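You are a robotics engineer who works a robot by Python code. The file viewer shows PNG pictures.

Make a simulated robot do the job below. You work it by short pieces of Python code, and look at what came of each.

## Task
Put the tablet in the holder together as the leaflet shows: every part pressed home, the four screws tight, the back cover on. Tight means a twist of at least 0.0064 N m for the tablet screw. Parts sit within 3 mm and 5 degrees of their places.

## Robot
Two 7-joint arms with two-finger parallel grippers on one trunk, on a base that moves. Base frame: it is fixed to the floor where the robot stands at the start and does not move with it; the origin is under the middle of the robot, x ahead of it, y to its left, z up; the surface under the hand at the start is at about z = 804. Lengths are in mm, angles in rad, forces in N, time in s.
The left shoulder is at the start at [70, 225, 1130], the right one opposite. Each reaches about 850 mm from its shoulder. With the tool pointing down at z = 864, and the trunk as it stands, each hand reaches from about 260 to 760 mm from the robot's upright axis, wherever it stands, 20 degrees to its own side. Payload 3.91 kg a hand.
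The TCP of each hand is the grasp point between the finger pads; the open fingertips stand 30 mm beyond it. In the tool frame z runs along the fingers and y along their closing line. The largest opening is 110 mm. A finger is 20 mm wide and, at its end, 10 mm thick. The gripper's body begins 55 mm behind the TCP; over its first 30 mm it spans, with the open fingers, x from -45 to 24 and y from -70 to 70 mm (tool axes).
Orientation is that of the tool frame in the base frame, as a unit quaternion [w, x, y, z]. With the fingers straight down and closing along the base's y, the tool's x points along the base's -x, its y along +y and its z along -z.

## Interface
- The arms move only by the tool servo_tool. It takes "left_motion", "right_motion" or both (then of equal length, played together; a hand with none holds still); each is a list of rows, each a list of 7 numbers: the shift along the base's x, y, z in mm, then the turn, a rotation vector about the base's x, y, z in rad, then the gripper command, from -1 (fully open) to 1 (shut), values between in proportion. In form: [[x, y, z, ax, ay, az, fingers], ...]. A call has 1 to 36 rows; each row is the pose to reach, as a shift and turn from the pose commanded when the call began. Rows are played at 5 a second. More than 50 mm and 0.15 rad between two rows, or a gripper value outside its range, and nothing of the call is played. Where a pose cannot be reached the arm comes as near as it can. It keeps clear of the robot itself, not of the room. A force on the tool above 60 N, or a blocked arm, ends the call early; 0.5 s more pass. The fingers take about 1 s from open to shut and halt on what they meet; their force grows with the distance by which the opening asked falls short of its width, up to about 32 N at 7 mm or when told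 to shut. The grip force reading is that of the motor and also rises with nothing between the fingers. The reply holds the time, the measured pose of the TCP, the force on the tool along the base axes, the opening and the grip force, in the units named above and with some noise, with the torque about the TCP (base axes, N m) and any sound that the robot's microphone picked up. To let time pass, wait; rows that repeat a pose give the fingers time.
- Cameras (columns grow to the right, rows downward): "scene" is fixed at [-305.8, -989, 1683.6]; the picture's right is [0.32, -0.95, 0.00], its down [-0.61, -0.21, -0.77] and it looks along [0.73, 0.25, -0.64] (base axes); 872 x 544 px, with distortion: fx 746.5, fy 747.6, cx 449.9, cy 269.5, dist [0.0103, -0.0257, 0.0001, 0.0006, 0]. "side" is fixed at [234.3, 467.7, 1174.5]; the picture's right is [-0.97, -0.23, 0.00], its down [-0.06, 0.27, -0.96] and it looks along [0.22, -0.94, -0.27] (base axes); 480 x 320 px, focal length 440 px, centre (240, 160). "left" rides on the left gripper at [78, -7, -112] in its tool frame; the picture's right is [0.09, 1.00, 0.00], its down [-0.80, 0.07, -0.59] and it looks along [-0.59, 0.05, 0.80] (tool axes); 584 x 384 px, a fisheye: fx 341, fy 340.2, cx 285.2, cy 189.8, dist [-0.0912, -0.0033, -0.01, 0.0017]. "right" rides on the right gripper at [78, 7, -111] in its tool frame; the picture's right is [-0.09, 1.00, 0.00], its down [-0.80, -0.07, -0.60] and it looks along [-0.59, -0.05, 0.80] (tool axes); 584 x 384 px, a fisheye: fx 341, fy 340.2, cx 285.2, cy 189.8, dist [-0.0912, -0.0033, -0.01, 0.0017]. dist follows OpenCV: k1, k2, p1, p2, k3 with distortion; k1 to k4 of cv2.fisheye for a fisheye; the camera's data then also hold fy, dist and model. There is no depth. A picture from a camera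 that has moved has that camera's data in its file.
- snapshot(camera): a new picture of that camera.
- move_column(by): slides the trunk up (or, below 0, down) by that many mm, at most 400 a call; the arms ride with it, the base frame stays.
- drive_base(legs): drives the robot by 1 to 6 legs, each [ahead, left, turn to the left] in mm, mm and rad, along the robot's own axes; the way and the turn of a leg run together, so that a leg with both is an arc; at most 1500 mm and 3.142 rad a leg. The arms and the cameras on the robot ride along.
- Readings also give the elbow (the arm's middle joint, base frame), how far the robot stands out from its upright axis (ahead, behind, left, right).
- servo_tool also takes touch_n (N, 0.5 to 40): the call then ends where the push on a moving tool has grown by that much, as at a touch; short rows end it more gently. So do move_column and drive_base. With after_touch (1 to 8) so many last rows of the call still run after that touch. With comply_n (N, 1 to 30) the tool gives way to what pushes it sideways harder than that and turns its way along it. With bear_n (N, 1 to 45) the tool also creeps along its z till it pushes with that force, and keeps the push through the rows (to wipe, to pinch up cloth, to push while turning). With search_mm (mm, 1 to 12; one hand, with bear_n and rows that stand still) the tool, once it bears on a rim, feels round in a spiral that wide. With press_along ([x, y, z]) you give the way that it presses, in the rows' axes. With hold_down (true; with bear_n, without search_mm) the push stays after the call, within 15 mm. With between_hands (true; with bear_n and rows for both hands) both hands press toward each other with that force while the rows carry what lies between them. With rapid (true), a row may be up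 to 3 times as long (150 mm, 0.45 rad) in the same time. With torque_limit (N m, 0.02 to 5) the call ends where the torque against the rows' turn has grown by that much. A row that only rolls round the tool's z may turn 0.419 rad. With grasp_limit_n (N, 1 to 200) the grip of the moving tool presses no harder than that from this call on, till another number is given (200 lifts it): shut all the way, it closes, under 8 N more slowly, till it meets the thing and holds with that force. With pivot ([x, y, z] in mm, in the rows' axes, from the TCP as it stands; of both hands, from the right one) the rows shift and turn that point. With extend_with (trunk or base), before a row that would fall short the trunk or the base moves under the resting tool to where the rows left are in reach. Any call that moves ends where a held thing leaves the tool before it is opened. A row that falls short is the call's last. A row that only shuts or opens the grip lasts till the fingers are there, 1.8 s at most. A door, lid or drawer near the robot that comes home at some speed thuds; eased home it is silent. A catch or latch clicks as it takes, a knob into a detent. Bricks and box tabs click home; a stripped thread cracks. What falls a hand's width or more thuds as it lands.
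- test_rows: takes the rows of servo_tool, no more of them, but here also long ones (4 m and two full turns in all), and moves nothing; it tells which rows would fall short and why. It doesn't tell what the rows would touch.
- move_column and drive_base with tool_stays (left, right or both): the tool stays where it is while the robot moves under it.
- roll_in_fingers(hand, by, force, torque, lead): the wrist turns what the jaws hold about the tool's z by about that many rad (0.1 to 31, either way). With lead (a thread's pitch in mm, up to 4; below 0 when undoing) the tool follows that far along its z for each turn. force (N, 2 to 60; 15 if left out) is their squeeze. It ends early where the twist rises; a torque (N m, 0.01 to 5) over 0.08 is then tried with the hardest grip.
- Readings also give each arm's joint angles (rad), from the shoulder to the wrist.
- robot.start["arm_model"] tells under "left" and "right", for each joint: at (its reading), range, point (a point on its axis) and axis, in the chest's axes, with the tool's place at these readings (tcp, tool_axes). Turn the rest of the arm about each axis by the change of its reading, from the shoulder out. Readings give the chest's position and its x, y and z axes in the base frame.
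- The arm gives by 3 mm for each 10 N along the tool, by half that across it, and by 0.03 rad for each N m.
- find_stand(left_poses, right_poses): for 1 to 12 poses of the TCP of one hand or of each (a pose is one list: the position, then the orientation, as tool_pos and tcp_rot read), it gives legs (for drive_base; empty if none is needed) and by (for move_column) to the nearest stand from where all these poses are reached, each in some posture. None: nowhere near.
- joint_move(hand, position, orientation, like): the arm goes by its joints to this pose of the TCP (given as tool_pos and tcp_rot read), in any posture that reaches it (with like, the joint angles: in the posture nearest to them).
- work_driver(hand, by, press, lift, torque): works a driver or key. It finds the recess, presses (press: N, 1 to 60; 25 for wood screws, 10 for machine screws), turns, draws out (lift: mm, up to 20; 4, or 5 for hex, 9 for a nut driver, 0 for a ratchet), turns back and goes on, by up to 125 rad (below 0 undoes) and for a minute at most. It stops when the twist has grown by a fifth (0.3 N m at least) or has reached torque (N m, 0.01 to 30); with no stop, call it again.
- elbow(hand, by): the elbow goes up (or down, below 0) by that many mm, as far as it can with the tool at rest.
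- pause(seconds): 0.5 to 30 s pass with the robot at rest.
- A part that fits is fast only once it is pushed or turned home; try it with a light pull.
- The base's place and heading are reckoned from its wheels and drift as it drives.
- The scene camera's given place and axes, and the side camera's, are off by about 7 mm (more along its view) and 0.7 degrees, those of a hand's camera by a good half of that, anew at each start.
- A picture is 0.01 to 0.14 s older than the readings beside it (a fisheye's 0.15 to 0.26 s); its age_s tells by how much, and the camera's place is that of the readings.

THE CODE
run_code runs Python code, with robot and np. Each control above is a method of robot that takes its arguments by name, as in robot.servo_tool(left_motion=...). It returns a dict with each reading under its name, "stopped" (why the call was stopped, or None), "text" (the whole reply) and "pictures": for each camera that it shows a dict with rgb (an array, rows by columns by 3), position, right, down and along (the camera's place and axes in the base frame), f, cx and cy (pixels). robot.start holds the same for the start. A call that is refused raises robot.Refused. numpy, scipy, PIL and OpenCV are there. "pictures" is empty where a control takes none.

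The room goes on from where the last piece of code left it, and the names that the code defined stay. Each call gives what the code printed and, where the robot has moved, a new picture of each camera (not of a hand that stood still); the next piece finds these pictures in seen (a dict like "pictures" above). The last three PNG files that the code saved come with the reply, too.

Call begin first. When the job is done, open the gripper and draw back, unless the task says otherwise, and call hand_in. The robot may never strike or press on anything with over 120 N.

Request:
begin()

```text
The code runs in /workdir/runs/start0.
t: 0.0
left_tool_pos: [511.8, -23.7, 1101.0]
left_tcp_rot: [0.0, 0.0, 1.0, 0.001]
left_contact_force: [-0.1, -0.7, 0.9]
left_moment: [0.0, 0.01, 0.0]
left_grip_width: 110.3
left_grip_force: 0.0
left_joint angles: [2.374, -0.098, -2.086, 1.131, -1.461, 0.958, 2.634]
left_elbow: [284.1, 178.8, 1336.1]
right_tool_pos: [404.0, -464.4, 1105.3]
right_tcp_rot: [-0.001, 0.001, 1.0, 0.001]
right_contact_force: [0.1, 0.8, 0.3]
right_moment: [0.01, 0.0, 0.01]
right_grip_width: 110.4
right_grip_force: 0.2
right_joint angles: [-0.061, 2.414, 0.075, 1.649, -1.464, 0.834, 1.758]
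right_elbow: [101.4, -425.8, 1354.7]
trunk travel left (down, up): [-625.0, 315.0]
robot x, y, heading: [-0.9, 0.9, -0.003]
stands out: [563.0, 265.0, 283.0, 533.0]
chest position: [5.3, -2.1, 1129.2]
chest axes: [[1.0, 0.0, -0.0037], [0.0, 1.0, 0.0021], [0.0037, -0.0021, 1.0]]
at 0 s; pictures: scene, right, left, side
```

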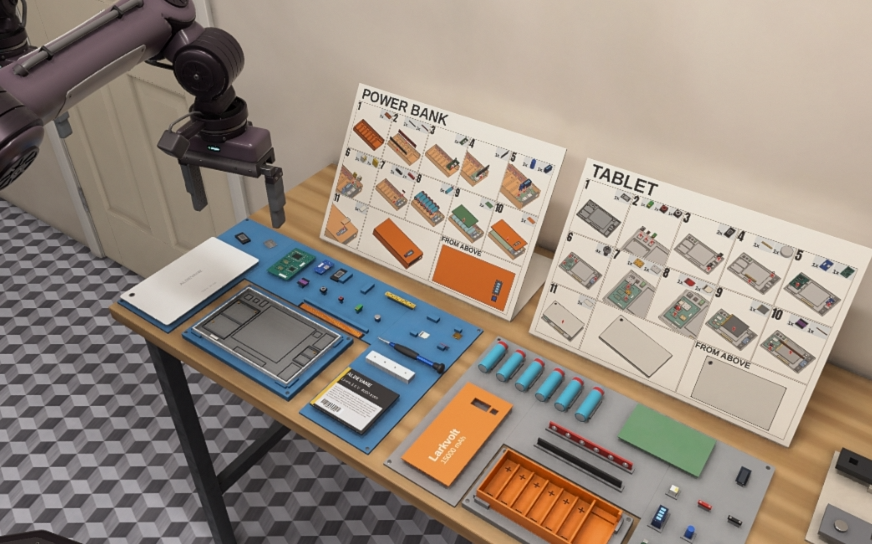

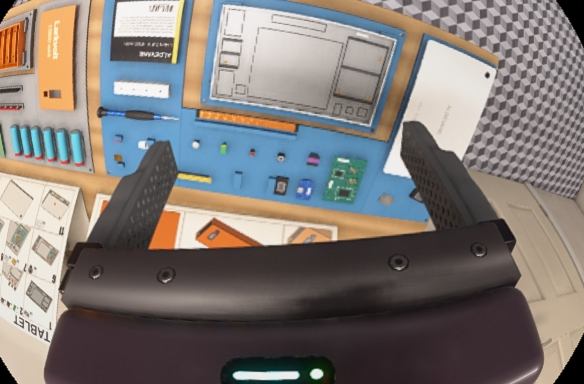

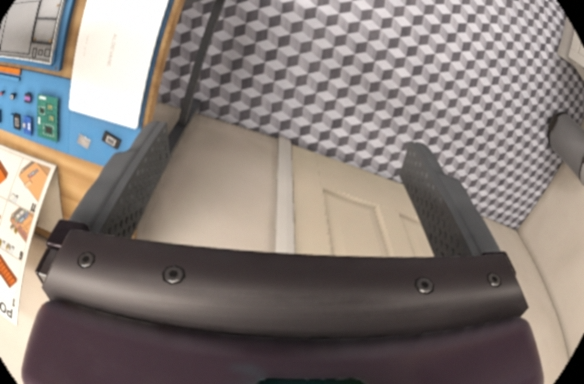

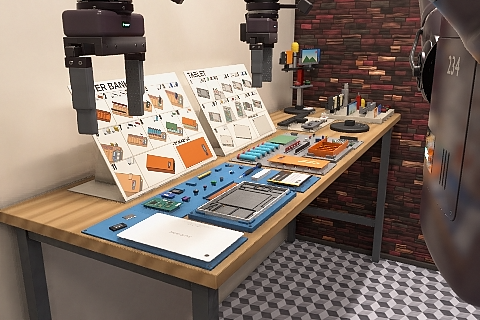

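```python
import cv2, os, json
from PIL import Image
print(os.getcwd())
S=robot.start
print(S.keys())
for k,p in S['pictures'].items():
    print(k,{a:(b if a!='rgb' else b.shape) for a,b in p.items()})
print(S['arm_model'])
def save(img,name,box=None,scale=1):
    a=img
    if box is not None:
        x0,y0,x1,y1=box; a=img[y0:y1,x0:x1]
    a=cv2.resize(a,None,fx=scale,fy=scale,interpolation=cv2.INTER_CUBIC)
    Image.fromarray(a).save(name)
save(S['pictures']['scene']['rgb'],'a.png',(520,140,872,460),4)
save(S['pictures']['scene']['rgb'],'b.png',(100,200,500,470),4)
save(S['pictures']['right']['rgb'],'c.png',(80,0,520,240),3.5)
```

```text
/workdir/runs/start0
dict_keys(['stopped', 'text', 't', 'left_tool_pos', 'left_tcp_rot', 'left_contact_force', 'left_moment', 'left_grip_width', 'left_grip_force', 'left_joint angles', 'left_elbow', 'right_tool_pos', 'right_tcp_rot', 'right_contact_force', 'right_moment', 'right_grip_width', 'right_grip_force', 'right_joint angles', 'right_elbow', 'trunk travel left (down, up)', 'robot x, y, heading', 'stands out', 'chest position', 'chest axes', 'pictures', 'arm_model'])
scene {'position': array([-305.8, -989. , 1683.6]), 'right': array([ 0.3211, -0.947 ,  0.    ]), 'down': array([-0.6051, -0.2052, -0.7693]), 'along': array([ 0.7285,  0.247 , -0.6389]), 'f': 746.5, 'cx': 449.9, 'cy': 269.5, 'fy': 747.6, 'dist': array([ 0.0103, -0.0257,  0.0001,  0.0006,  0.    ]), 'model': 'radial', 'age_s': 0.073, 'rgb': (544, 872, 3)}
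right {'position': array([ 326.5, -455.5, 1216.6]), 'right': array([0.0874, 0.9962, 0.0025]), 'down': array([ 0.8013, -0.0717,  0.594 ]), 'along': array([ 0.5918, -0.0498, -0.8045]), 'f': 341.0, 'cx': 285.2, 'cy': 189.8, 'fy': 340.2, 'dist': array([-0.0912, -0.0033, -0.01  ,  0.0017]), 'model': 'fisheye', 'age_s': 0.217, 'rgb': (384, 584, 3)}
left {'position': array([ 433.8,  -30.7, 1212.5]), 'right': array([-8.91e-02,  9.96e-01,  1.00e-04]), 'down': array([0.802 , 0.0716, 0.593 ]), 'along': array([ 0.5906,  0.0529, -0.8052]), 'f': 341.0, 'cx': 285.2, 'cy': 189.8, 'fy': 340.2, 'dist': array([-0.0912, -0.0033, -0.01  ,  0.0017]), 'model': 'fisheye', 'age_s': 0.182, 'rgb': (384, 584, 3)}
side {'position': array([ 234.3,  467.7, 1174.5]), 'right': array([-0.9736, -0.2281,  0.    ]), 'down': array([-0.0627,  0.2677, -0.9615]), 'along': array([ 0.2193, -0.9361, -0.2749]), 'f': 439.6, 'cx': 240.0, 'cy': 160.0, 'age_s': 0.045, 'rgb': (320, 480, 3)}
{'left': {'at': [2.37365, -0.09826, -2.08637, 1.13097, -1.46049, 0.95888, 2.63423], 'range': [[-1.15192, 2.96706], [-0.40143, 2.56563], [-2.56563, 2.56563], [0.03491, 2.51327], [-1.46608, 1.46608], [-2.00713, 2.00713], [-3.00197, 3.00197]], 'point': [[65.9, 157.4, 0.1], [65.9, 227.4, 0.0], [127.8, 218.7, 64.6], [278.4, 181.1, 207.5], [448.4, -48.5, 207.8], [502.4, -18.9, 164.9], [502.7, -19.0, 109.9]], 'axis': [[0.0, -1.0, 0.0021], [-0.7219, 0.0015, 0.692], [-0.6886, 0.0966, -0.7186], [0.6616, 0.4894, -0.5682], [-0.4967, -0.2816, -0.821], [-0.4856, 0.8742, -0.006], [-0.0066, 0.0032, 1.0]], 'slides': [False, False, False, False, False, False, False], 'tcp': [503.6, -19.5, -25.1], 'tool_axes': [[-1.0, 0.0003, -0.0066], [0.0003, 1.0, -0.0032], [0.0066, -0.0032, -1.0]]}, 'right': {'at': [-0.06109, 2.41292, 0.07557, 1.64881, -1.46485, 0.83374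, 1.75807], 'range': [[-1.15192, 2.96706], [-0.40143, 2.56563], [-2.56563, 2.56563], [0.03491, 2.51327], [-1.46608, 1.46608], [-2.00713, 2.00713], [-3.00197, 3.00197]], 'point': [[65.9, -152.6, 0.8], [65.9, -222.6, 0.9], [69.7, -282.4, 68.1], [98.6, -420.8, 224.6], [383.8, -403.2, 220.9], [394.4, -457.9, 170.8], [394.8, -458.1, 115.8]], 'axis': [[0.0, -1.0, 0.0021], [-0.9984, 0.0001, 0.0573], [0.0428, -0.6643, 0.7463], [-0.0373, 0.7454, 0.6656], [0.1204, -0.6579, 0.7435], [0.9825, 0.1861, 0.0056], [0.0063, -0.0033, -1.0]], 'slides': [False, False, False, False, False, False, False], 'tcp': [395.6, -458.5, -19.2], 'tool_axes': [[-1.0, 0.0001, -0.0063], [0.0001, 1.0, -0.0033], [0.0063, -0.0033, -1.0]]}}
at 0 s; pictures: a.png, b.png, c.png
```

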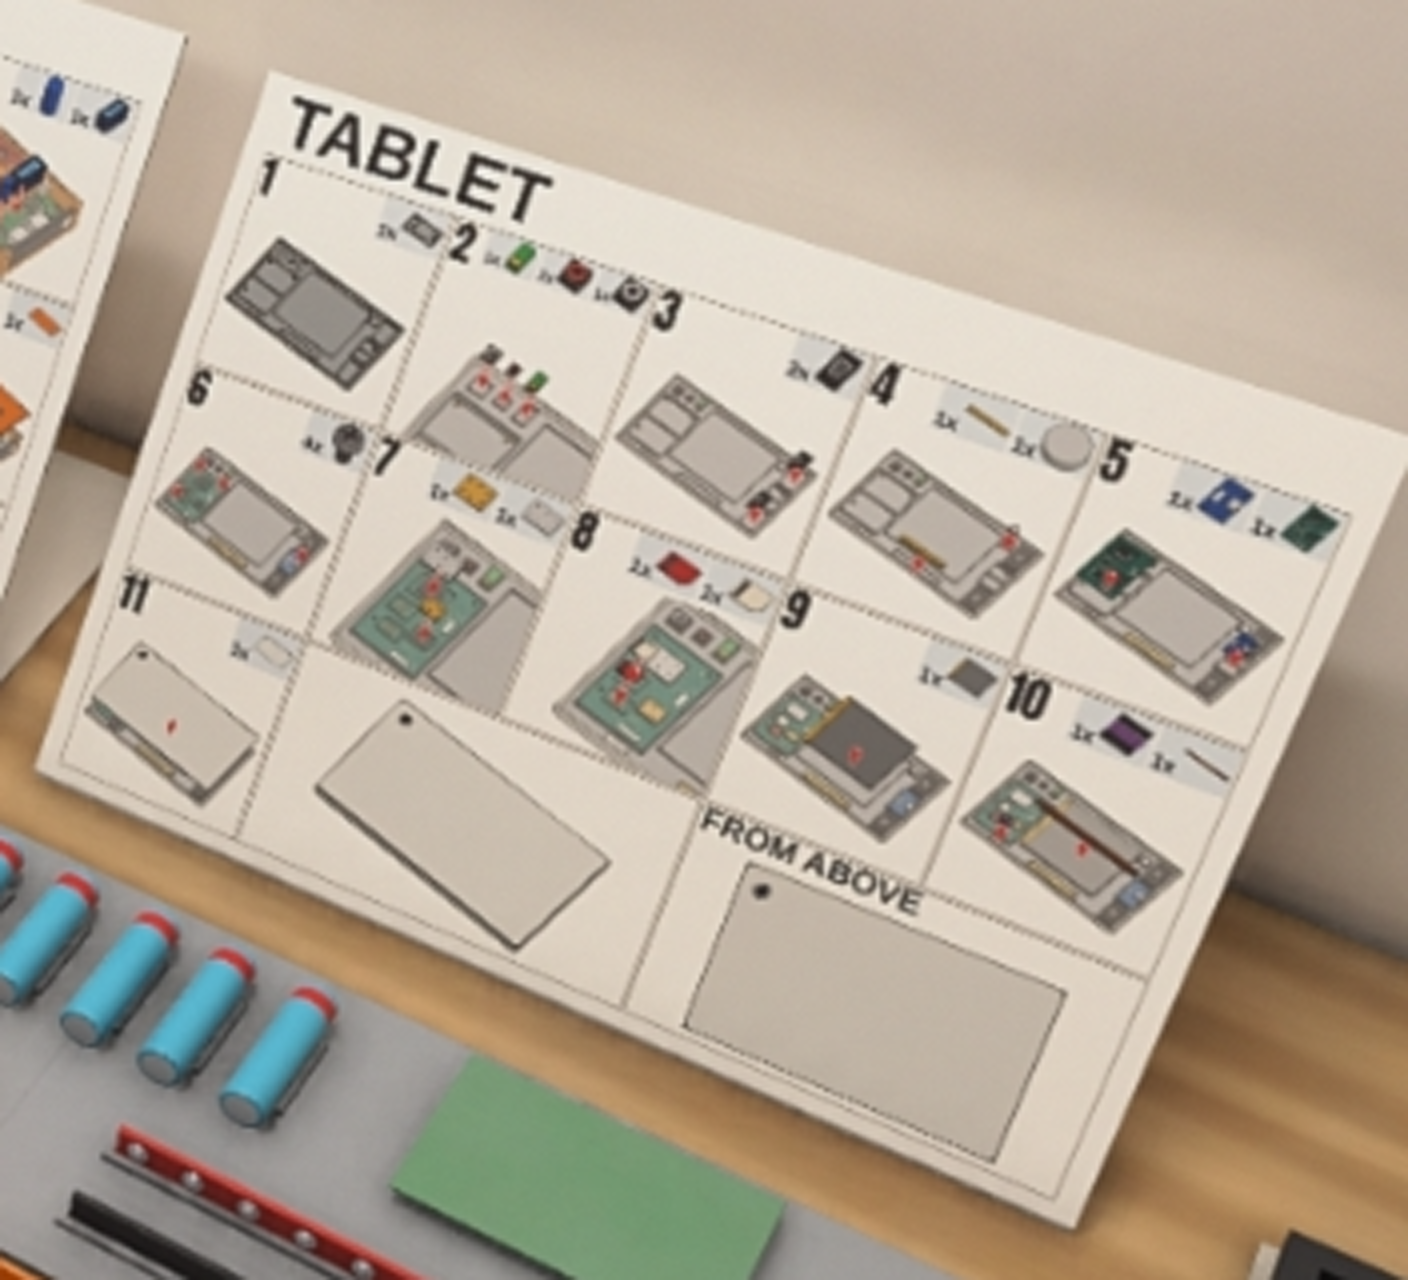

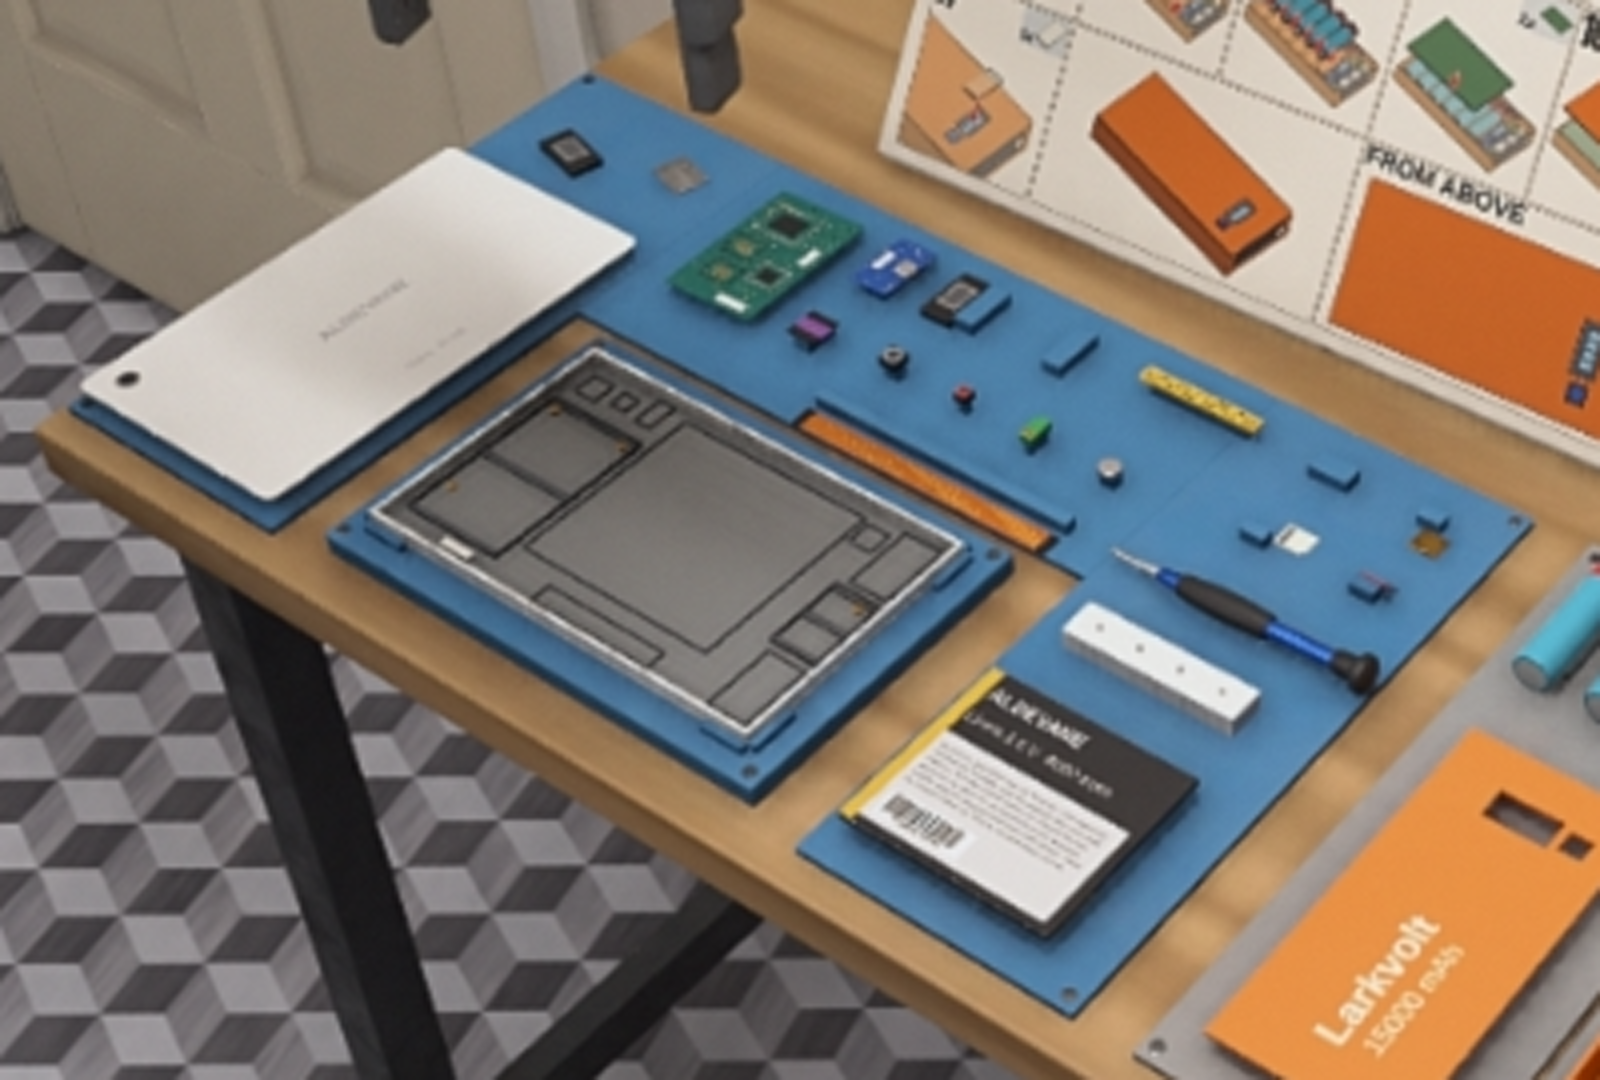

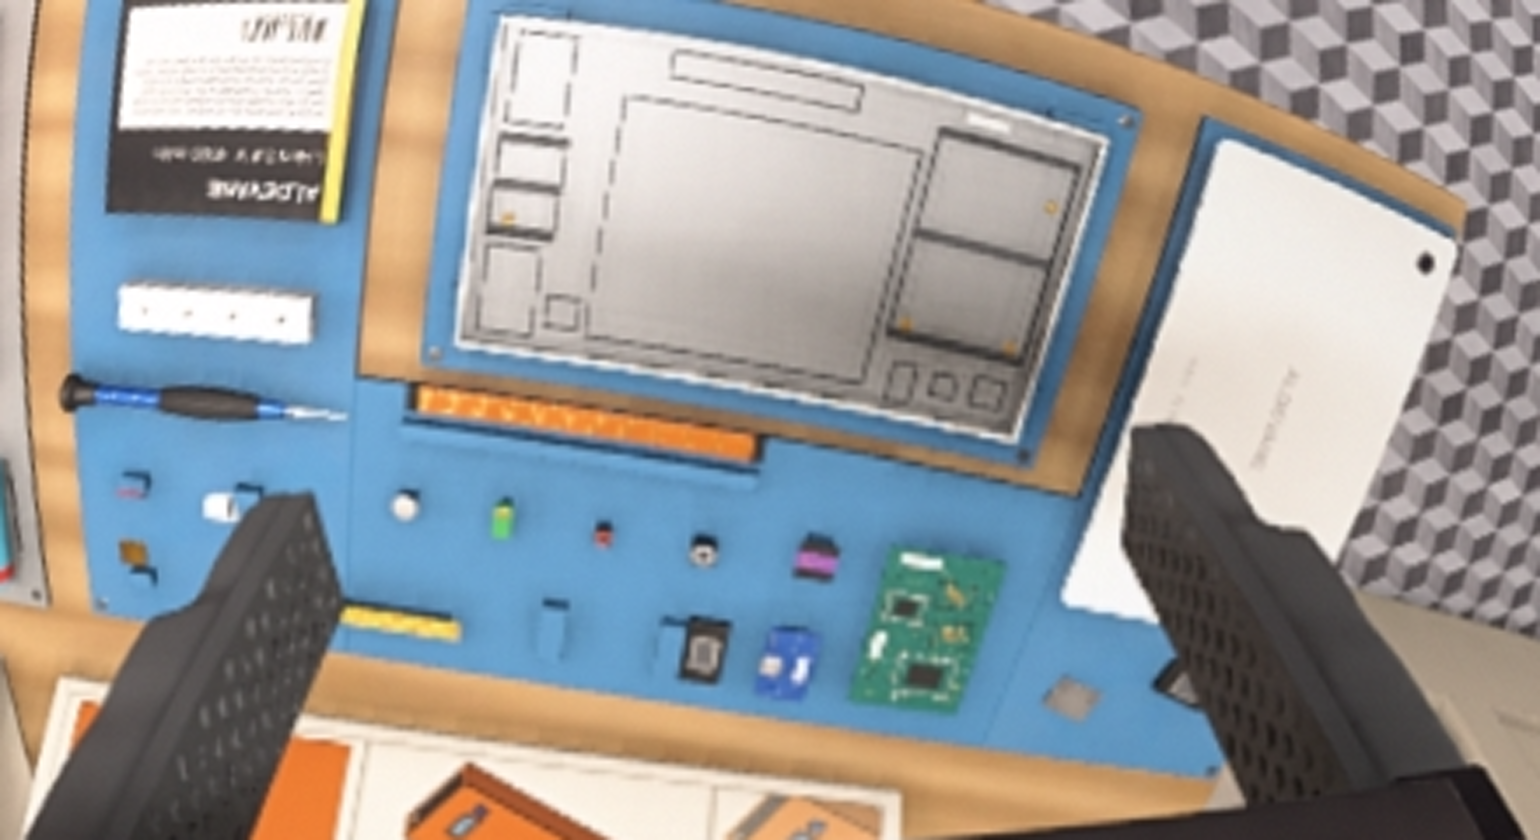

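```python
import time
from scipy.spatial.transform import Rotation as Rot
np.set_printoptions(precision=2,suppress=True,linewidth=160)
def camR(p): 
    M=np.array([p['right'],p['down'],p['along']],float)
    u,s,vt=np.linalg.svd(M); return u@vt
def project(p,P):
    P=np.asarray(P,float); sh=P.shape[:-1]; P=P.reshape(-1,3)
    c=(P-p['position'])@camR(p).T
    fx=p['f']; fy=p.get('fy',fx); m=p.get('model')
    if m=='fisheye':
        r=np.hypot(c[:,0],c[:,1]); th=np.arctan2(r,c[:,2]); k=p['dist']
        td=th*(1+k[0]*th**2+k[1]*th**4+k[2]*th**6+k[3]*th**8)
        s=td/np.maximum(r,1e-9); x=c[:,0]*s; y=c[:,1]*s
        x[th>1.35]=1e3
    else:
        x=c[:,0]/c[:,2]; y=c[:,1]/c[:,2]
        if m=='radial':
            k1,k2,p1,p2,k3=p['dist']; r2=x*x+y*y; d=1+k1*r2+k2*r2**2+k3*r2**3
            x,y=x*d+2*p1*x*y+p2*(r2+2*x*x), y*d+p1*(r2+2*y*y)+2*p2*x*y
    return np.stack([fx*x+p['cx'],fy*y+p['cy']],-1).reshape(sh+(2,))
def ray(p,uv):
    uv=np.asarray(uv,float).reshape(-1,1,2)
    fx=p['f']; fy=p.get('fy',fx); m=p.get('model')
    K=np.array([[fx,0,p['cx']],[0,fy,p['cy']],[0,0,1.]])
    if m=='fisheye': n=cv2.fisheye.undistortPoints(uv,K,np.array(p['dist'],float))
    elif m=='radial': n=cv2.undistortPoints(uv,K,np.array(p['dist'],float))
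    else: n=cv2.undistortPoints(uv,K,None)
    n=n.reshape(-1,2); d=np.c_[n,np.ones(len(n))]@camR(p)
    return d/np.linalg.norm(d,axis=1,keepdims=True)
def onz(p,uv,z):
    d=ray(p,uv); t=(z-p['position'][2])/d[:,2]
    return (p['position']+d*t[:,None]).squeeze()
def ortho(p,x0,x1,y0,y1,z,s=4,grid=None):
    # top-down: picture up = +x, picture left = +y
    xs=x1-(np.arange(int((x1-x0)*s))+.5)/s; ys=y1-(np.arange(int((y1-y0)*s))+.5)/s
    X,Y=np.meshgrid(xs,ys,indexing='ij')
    uv=project(p,np.stack([X,Y,np.full_like(X,z)],-1)).astype(np.float32)
    im=cv2.remap(p['rgb'],uv[...,0],uv[...,1],cv2.INTER_CUBIC)
    if grid:
        im=im.copy()
        for x in np.arange(np.ceil(x0/grid)*grid,x1,grid):
            r=int((x1-x)*s); cv2.line(im,(0,r),(12,r),(255,0,0),1); cv2.putText(im,'%d'%x,(14,r+4),0,0.45,(255,0,0),1,cv2.LINE_AA)
            for y in np.arange(np.ceil(y0/grid)*grid,y1,grid):
                c=int((y1-y)*s); cv2.drawMarker(im,(c,r),(255,0,0),cv2.MARKER_CROSS,5,1)
        for y in np.arange(np.ceil(y0/grid)*grid,y1,grid):
            c=int((y1-y)*s); cv2.line(im,(c,0),(c,10),(255,0,0),1); cv2.putText(im,'%d'%y,(c-18,24),0,0.45,(255,0,0),1,cv2.LINE_AA)
    return im
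def put(im,name): Image.fromarray(im).save(name)
P0=S['pictures']
put(ortho(P0['scene'],250,950,-1300,-100,806,1.3,50),'a.png')
put(ortho(P0['right'],280,750,-850,-150,806,2,50),'b.png')
print(onz(P0['scene'],[[530,331],[789,445],[320,238],[510,320],[112,306]],804))
```

```text
[[  587.62  -827.95   804.  ]
 [  480.5  -1236.45   804.  ]
 [  706.69  -379.22   804.  ]
 [  602.62  -789.19   804.  ]
 [  414.18  -123.53   804.  ]]
at 0 s; pictures: a.png, b.png
```

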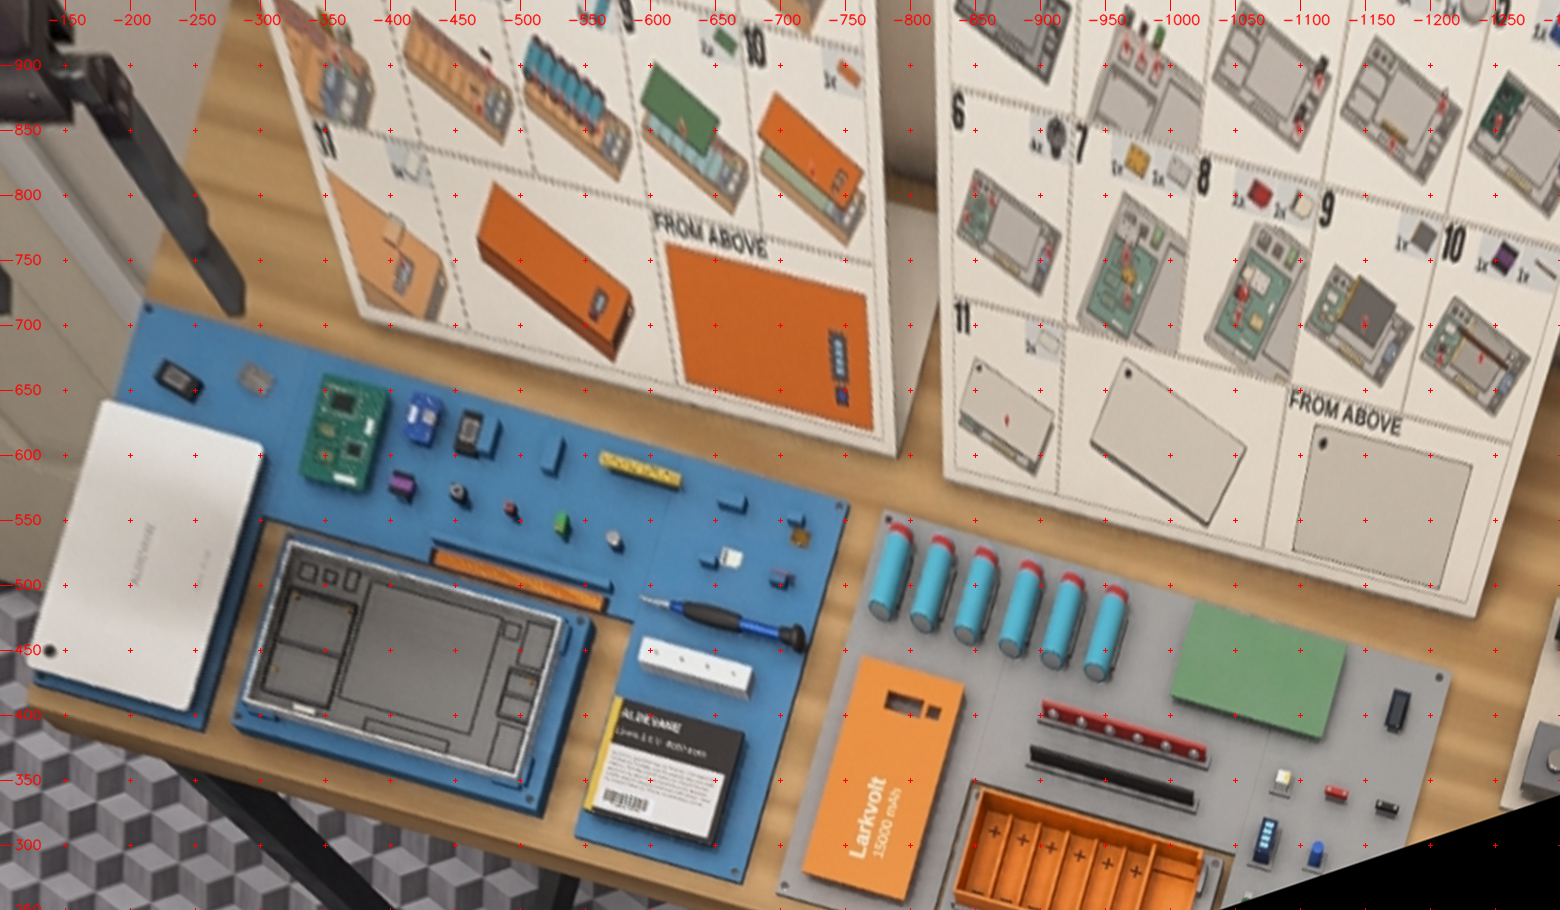

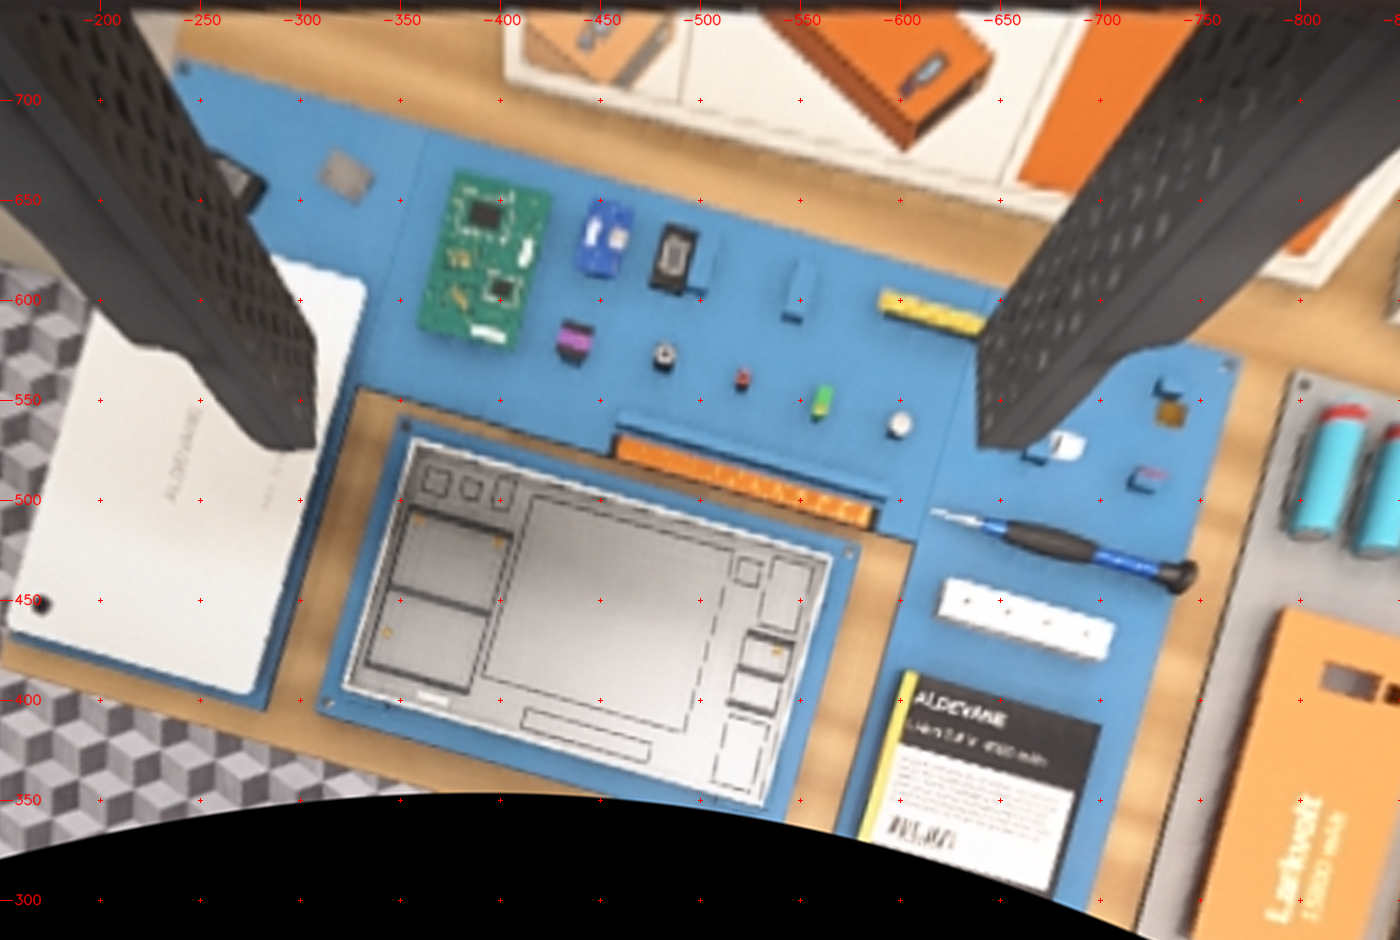

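```python
from scipy.optimize import least_squares
TH=-0.253
RT=Rot.from_euler('z',TH).as_matrix()   # table frame -> base
def q2R(q): return Rot.from_quat([q[1],q[2],q[3],q[0]]).as_matrix()
def R2q(R): 
    q=Rot.from_matrix(R).as_quat(); return [float(q[3]),float(q[0]),float(q[1]),float(q[2])]
R0=np.diag([-1.,1,-1])
last=S
GR={'left':-1.,'right':-1.}
def upd(r):
    global last
    last=r; return r
def pose(h): return np.array(last[h+'_tool_pos'],float), q2R(last[h+'_tcp_rot'])
# leaflet plane from the scene camera
ps=P0['scene']
A,B=onz(ps,[[530,331],[789,445]],804)
ex=(B-A)/np.linalg.norm(B-A); n=np.cross([0,0,1],ex)
f=lambda a: project(ps,A+a[1]*(np.cos(a[0])*n+np.sin(a[0])*np.array([0,0,1])))-[587.5,158]
o=least_squares(f,[1,297]); print(o.x,o.fun,n)
r=upd(robot.drive_base(legs=[[0,0,TH],[0,-620,0]]))
print(r['text'])
```

```text
[  1.04 299.65] [-0.  0.] [ 0.97 -0.25  0.  ]
t: 5.1
left_tool_pos: [330.1, -764.1, 1101.9]
left_tcp_rot: [-0.001, 0.13, 0.992, 0.0]
left_contact_force: [-0.3, -0.1, -0.6]
left_moment: [-0.06, 0.0, 0.0]
left_grip_width: 110.3
left_grip_force: 0.0
left_joint angles: [2.374, -0.098, -2.087, 1.131, -1.463, 0.96, 2.632]
left_elbow: [162.0, -511.2, 1335.6]
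right_tool_pos: [111.9, -1161.1, 1105.4]
right_tcp_rot: [-0.002, 0.13, 0.992, 0.0]
right_contact_force: [-0.8, 0.4, 0.6]
right_moment: [0.0, 0.0, -0.01]
right_grip_width: 110.4
right_grip_force: 0.0
right_joint angles: [-0.061, 2.414, 0.077, 1.649, -1.466, 0.836, 1.759]
right_elbow: [-167.4, -1046.8, 1355.3]
trunk travel left (down, up): [-625.0, 315.0]
robot x, y, heading: [-155.0, -613.8, -0.259]
stands out: [563.0, 265.0, 284.0, 531.0]
chest position: [-154.9, -613.2, 1130.2]
chest axes: [[0.9663, -0.2574, -0.0037], [0.2574, 0.9663, 0.0008], [0.0033, -0.0017, 1.0]]
at 5 s; pictures: scene, right, left, side
```

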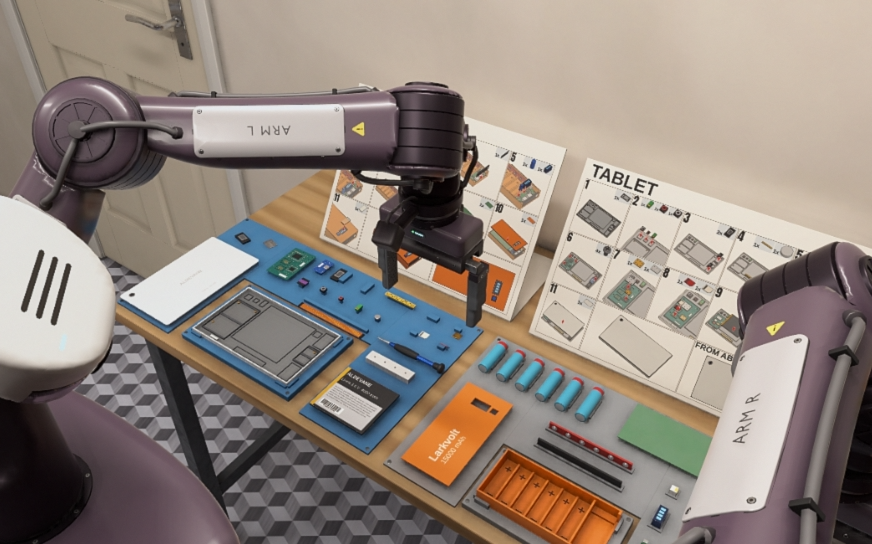

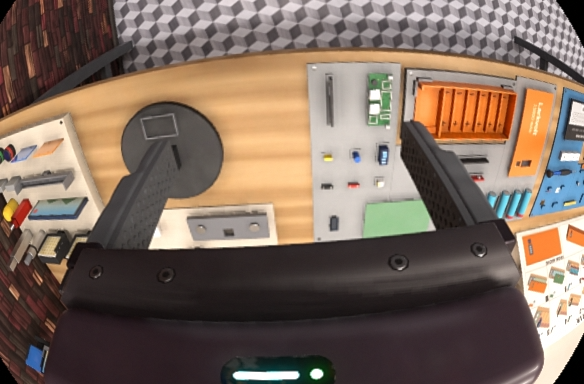

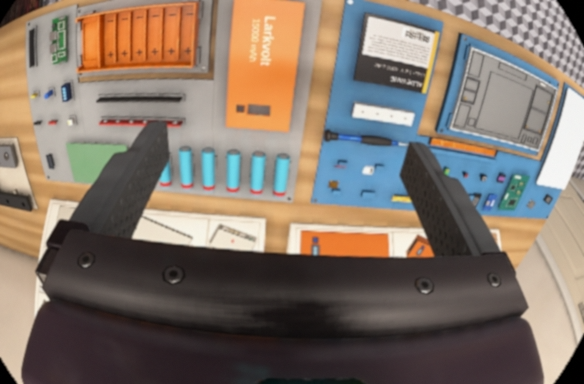

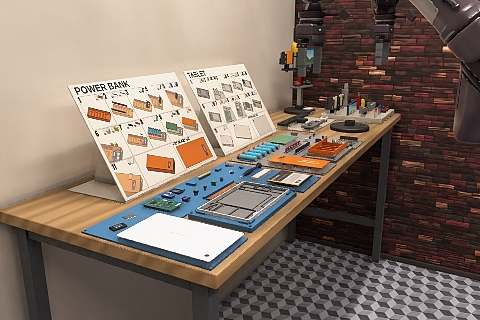

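```python
def T2B(p): return RT@np.asarray(p,float)
def B2T(p): return np.asarray(p,float)@RT
def Rz(a): return Rot.from_euler('z',a).as_matrix()
def Ry(a): return Rot.from_euler('y',a).as_matrix()
def Rx(a): return Rot.from_euler('x',a).as_matrix()
def mkrows(dp,rv,g,step=40,rstep=0.13,hold=0,nmin=1):
    n=int(max(nmin,np.ceil(np.linalg.norm(dp)/step),np.ceil(np.linalg.norm(rv)/rstep)))
    rows=[[float(x) for x in np.r_[dp*(i+1)/n,rv*(i+1)/n,g]] for i in range(n)]
    return rows+[rows[-1]]*hold
def rows_to(h,p,R,g=None,**k):
    p0,Rc=pose(h)
    if g is None: g=GR[h]
    if R is None: R=Rc
    return mkrows(np.asarray(p,float)-p0,Rot.from_matrix(R@Rc.T).as_rotvec(),g,**k)
def go(h,p,R=None,g=None,test=True,step=40,rstep=0.13,hold=1,**kw):
    rows=rows_to(h,p,R,g,step=step,rstep=rstep,hold=hold)
    if g is not None: GR[h]=g
    r=upd(robot.servo_tool(**{h+'_motion':rows},**kw))
    if r['stopped']: print('STOP',r['stopped'])
    return r
def leafpose(s,v,d,pitch=35):
    c=np.array([782+.5*s-.866*d,v,804+.866*s+.5*d])
    R=Ry(-np.radians(pitch))@R0
    return T2B(c-R@np.array([78,7,-111])),RT@R
p,R=leafpose(180,-890,250)
print(p)
t=robot.test_rows(right_motion=rows_to('right',p,R)); print(t['text'])
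```

```text
[  533.61 -1064.45  1038.69]
right hand would fall short: row 9, 10, 11 (row 9: joint 1, 2 at its end (1 is at the shoulder); short by 7.0 mm and 0.0 rad; another posture of the arm reaches the last pose; with extend_with the robot looks for a place from which the rows are in reach)
at 5 s; pictures: scene, side
```

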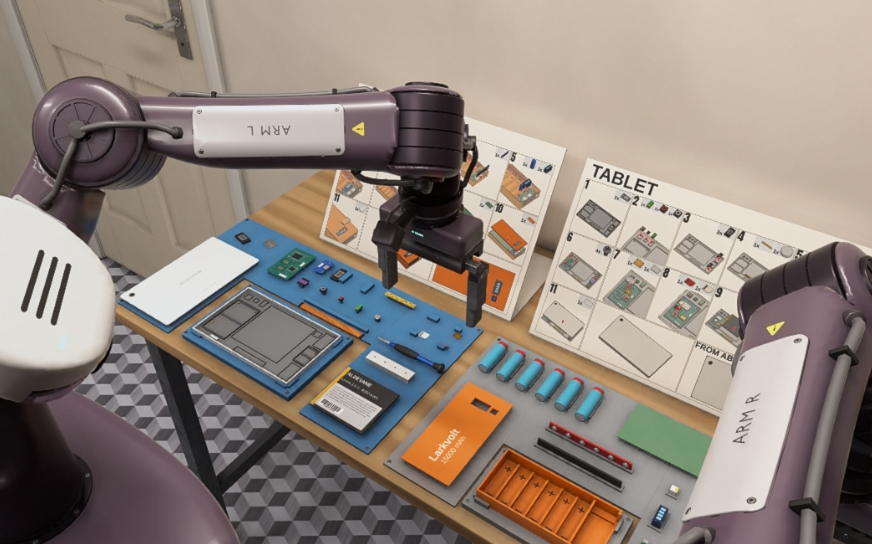

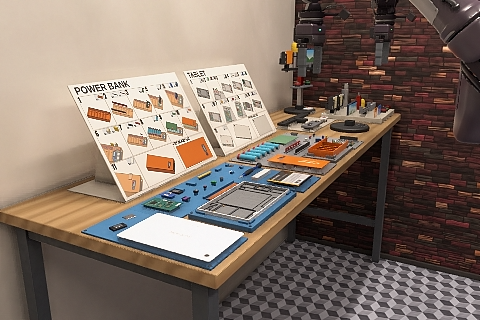

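```python
AM=S['arm_model']
def fk(h,q,allpts=False):
    m=AM[h]; R=np.eye(3); t=np.zeros(3); pts=[]
    for i in range(7):
        a=np.array(m['axis'][i]); a=a/np.linalg.norm(a); c=np.array(m['point'][i])
        pts.append(R@c+t)
        Ri=Rot.from_rotvec(a*(q[i]-m['at'][i])).as_matrix()
        t=R@(c-Ri@c)+t; R=R@Ri
    p=R@np.array(m['tcp'])+t; Rt=R@np.array(m['tool_axes']).T
    return (p,Rt,np.array(pts)) if allpts else (p,Rt)
def chest(): return np.array(last['chest position']),np.array(last['chest axes']).T
print(last['chest axes'])
for h in ['left','right']:
    p,R=fk(h,last[h+'_joint angles']); cp,cR=chest()
    print(cp+cR@p,cp+cR.T@p,last[h+'_tool_pos'])
```

```text
[[0.9663, -0.2574, -0.0037], [0.2574, 0.9663, 0.0008], [0.0033, -0.0017, 1.0]]
[ 326.53 -761.   1103.33] [ 336.45 -501.94 1106.9 ] [330.1, -764.1, 1101.9]
[  109.44 -1157.29  1109.71] [ 345.21 -953.71 1113.62] [111.9, -1161.1, 1105.4]
at 5 s; pictures: none, as the robot has not moved
```

```python
RNG=np.array(AM['right']['range'])
rng=np.random.default_rng(0)
def ikc(h,pc,Rc,q0,w=1.0):
    mid=RNG.mean(1); half=(RNG[:,1]-RNG[:,0])/2
    def f(q):
        p,R=fk(h,q)
        return np.r_[(p-pc),200*Rot.from_matrix(R@Rc.T).as_rotvec(),w*((q-mid)/half)**3]
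    o=least_squares(f,np.clip(q0,RNG[:,0]+1e-3,RNG[:,1]-1e-3),bounds=(RNG[:,0],RNG[:,1]),max_nfev=80)
    q=o.x; return q,np.linalg.norm(o.fun[:6]),np.min(np.minimum(q-RNG[:,0],RNG[:,1]-q))
def ikall(h,pc,Rc,n=12):
    out=[]
    for i in range(n):
        q,e,m=ikc(h,pc,Rc,rng.uniform(RNG[:,0],RNG[:,1]),w=3)
        if e<2 and not any(np.abs(q-o[0]).max()<0.3 for o in out): out.append((q,e,m))
    return sorted(out,key=lambda o:-o[2])
def tochest(p,R):
    cp,cR=chest(); return cR.T@(p-cp),cR.T@R
p,R=leafpose(180,-890,250)
for q,e,m in ikall('right',*tochest(p,R)): print(q,round(m,2),fk('right',q,True)[2][3])
for pc in [[500,-100,-290],[600,0,-290],[500,-100,-150],[500,-100,-450]]:
  print(pc)
  for q,e,m in ikall('right',np.array(pc),R0,8): print(q,round(m,2),fk('right',q,True)[2][3])
```

```text
[ 1.3   0.18 -0.05  0.72 -0.84 -1.34  0.74] 0.58 [ 356.02 -275.98  -57.41]
[ 1.23 -0.04  0.07  0.84  0.52 -1.44 -0.56] 0.37 [ 355.23 -213.52  -80.45]
[ 1.84  0.3  -1.78  0.51 -1.13  0.1   1.84] 0.34 [ 349.02 -291.36   75.37]
[ 1.82 -0.16  1.72  0.47  1.16  0.01 -1.92] 0.24 [ 356.3  -194.25   73.69]
[500, -100, -290]
[ 1.83  0.4  -2.03  1.59 -1.21  0.24  2.75] 0.25 [ 341.71 -322.98   66.32]
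[600, 0, -290]
[ 1.7  -0.16 -2.14  0.72 -1.26  0.53  2.5 ] 0.21 [ 358.22 -158.34   30.03]
[ 0.79 -0.26 -0.41  1.05  0.41 -1.89  0.08] 0.11 [ 284.5  -138.68 -187.72]
[500, -100, -150]
[ 2.23  0.36 -2.13  1.63 -1.23  0.6   2.77] 0.23 [ 299.07 -310.8   169.1 ]
[500, -100, -450]
[ 1.3   0.37 -1.8   1.28 -1.19 -0.14  2.48] 0.28 [ 341.84 -312.29  -78.03]
at 5 s; pictures: none, as the robot has not moved
```

```python
p=T2B([560,-920,1130]); R=RT@Ry(-np.radians(35))@R0
sol=ikall('right',*tochest(p,R))
for q,e,m in sol: print(q,round(m,2),fk('right',q,True)[2][3])
q,e,m=ikc('right',*tochest(p,R),np.array([2,0.4,-1.9,1.5,-1.2,0.3,2.3]),w=3); print(q,e,m)
r=upd(robot.joint_move(hand='right',position=list(map(float,p)),orientation=R2q(R),like=list(map(float,q))))
print(r['text'])
p,R=leafpose(180,-890,250)
t=robot.test_rows(right_motion=rows_to('right',p,R)); print(t['text'])
```

```text
[-0.4   2.3   0.74  1.82 -1.1   0.26  2.45] 0.26 [ 161.53 -436.12  189.73]
[ 2.46  0.96 -2.    1.77 -1.34  0.12  2.36] 0.13 [ 190.22 -457.21  142.07]
[ 2.46  0.96 -2.    1.77 -1.34  0.12  2.36] 0.05976396514238882 0.12870348133198117
t: 11.0
left_tool_pos: [329.0, -766.8, 1102.1]
left_tcp_rot: [-0.001, 0.131, 0.991, 0.0]
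left_contact_force: [-0.6, -0.4, -0.7]
left_moment: [0.02, -0.02, 0.03]
left_grip_width: 110.3
left_grip_force: 0.0
left_joint angles: [2.377, -0.103, -2.087, 1.127, -1.464, 0.963, 2.63]
left_elbow: [160.9, -513.0, 1339.6]
right_tool_pos: [311.4, -1031.0, 1130.7]
right_tcp_rot: [0.298, 0.122, 0.946, -0.037]
right_contact_force: [-0.6, -0.8, -0.5]
right_moment: [0.02, 0.0, -0.01]
right_grip_width: 110.4
right_grip_force: 0.1
right_joint angles: [2.443, 0.963, -1.957, 1.784, -1.37, 0.112, 2.37]
right_elbow: [-87.7, -1106.4, 1266.5]
trunk travel left (down, up): [-625.0, 315.0]
robot x, y, heading: [-155.1, -613.9, -0.259]
stands out: [588.0, 265.0, 283.0, 539.0]
chest position: [-154.0, -614.3, 1128.6]
chest axes: [[0.9663, -0.2575, -0.0041], [0.2575, 0.9663, 0.0018], [0.0035, -0.0028, 1.0]]
every row is in reach
at 11 s; pictures: scene, right, side
```

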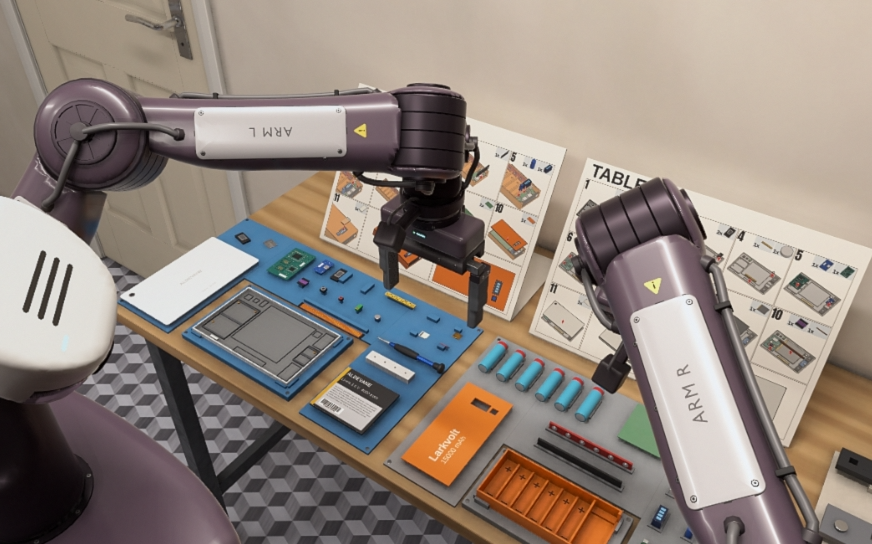

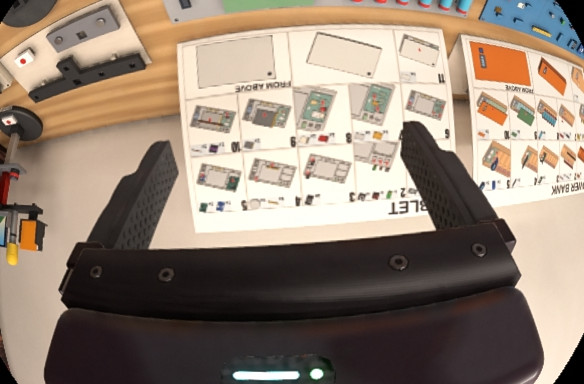

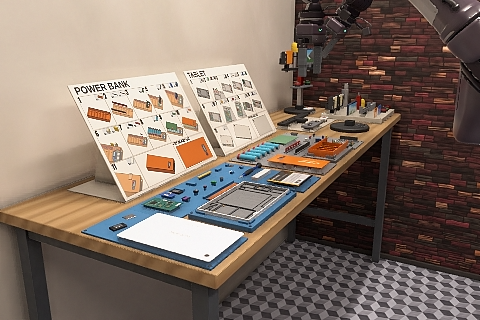

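```python
pc=seen['right']
def leafP(x,v,s):
    u0,v0,a,lean=x
    v=np.asarray(v,float); s=np.asarray(s,float)
    P=np.stack([s*np.cos(lean),-v,s*np.sin(lean)],-1)@Rz(a).T+np.array([u0,v0,805])
    return P@RT.T
f=lambda x:(project(pc,leafP(x,[0,420,420],[0,0,300]))-np.array([[443,28],[176,43],[195,233]])).ravel()
o=least_squares(f,[780,-680,0,1.04]); LX=o.x; print(LX,o.fun)
def leafimg(p,v0=-10,v1=430,s0=-10,s1=310,sc=3.5):
    V,Sg=np.meshgrid(np.arange(v0,v1,1/sc),np.arange(s1,s0,-1/sc))
    uv=project(p,leafP(LX,V,Sg)).astype(np.float32)
    return cv2.remap(p['rgb'],uv[...,0],uv[...,1],cv2.INTER_LANCZOS4)
def leafpose(s,v,d,pitch=35):
    c=B2T(leafP(LX,v,s))+d*np.array([-.866,0,.5])
    R=Ry(-np.radians(pitch))@R0
    return T2B(c-R@np.array([78,7,-111])),RT@R
p,R=leafpose(185,210,250)
r=go('right',p,R); print(r['text']); print(r['pictures'].keys())
put(leafimg(robot.snapshot(camera='right')['pictures']['right']),'a.png')
```

```text
[ 778.25 -666.78    0.01    1.07] [-0.78 -0.43  1.02 -0.08 -0.31 -0.31]
t: 13.6
left_tool_pos: [328.9, -766.9, 1102.2]
left_tcp_rot: [-0.001, 0.131, 0.991, 0.0]
left_contact_force: [1.0, -0.2, -1.0]
left_moment: [-0.01, 0.02, -0.01]
left_grip_width: 110.3
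left_grip_force: 0.0
left_joint angles: [2.377, -0.101, -2.082, 1.133, -1.464, 0.96, 2.635]
left_elbow: [161.0, -510.6, 1338.3]
right_tool_pos: [536.0, -1049.7, 1043.9]
right_tcp_rot: [0.298, 0.119, 0.946, -0.039]
right_contact_force: [-0.5, 0.7, 0.7]
right_moment: [-0.01, -0.02, 0.0]
right_grip_width: 110.4
right_grip_force: 0.0
right_joint angles: [1.976, 0.297, -2.135, 0.712, -0.984, 0.311, 2.131]
right_elbow: [97.2, -985.3, 1236.2]
right joints allow a turn about the tool's z of: [5.411, -5.411]
trunk travel left (down, up): [-625.0, 315.0]
robot x, y, heading: [-155.1, -613.9, -0.259]
stands out: [811.0, 265.0, 284.0, 374.0]
chest position: [-154.2, -614.3, 1129.9]
chest axes: [[0.9663, -0.2575, -0.005], [0.2575, 0.9663, 0.0012], [0.0046, -0.0025, 1.0]]
dict_keys([])
at 14 s; pictures: scene, right, side, a.png
```

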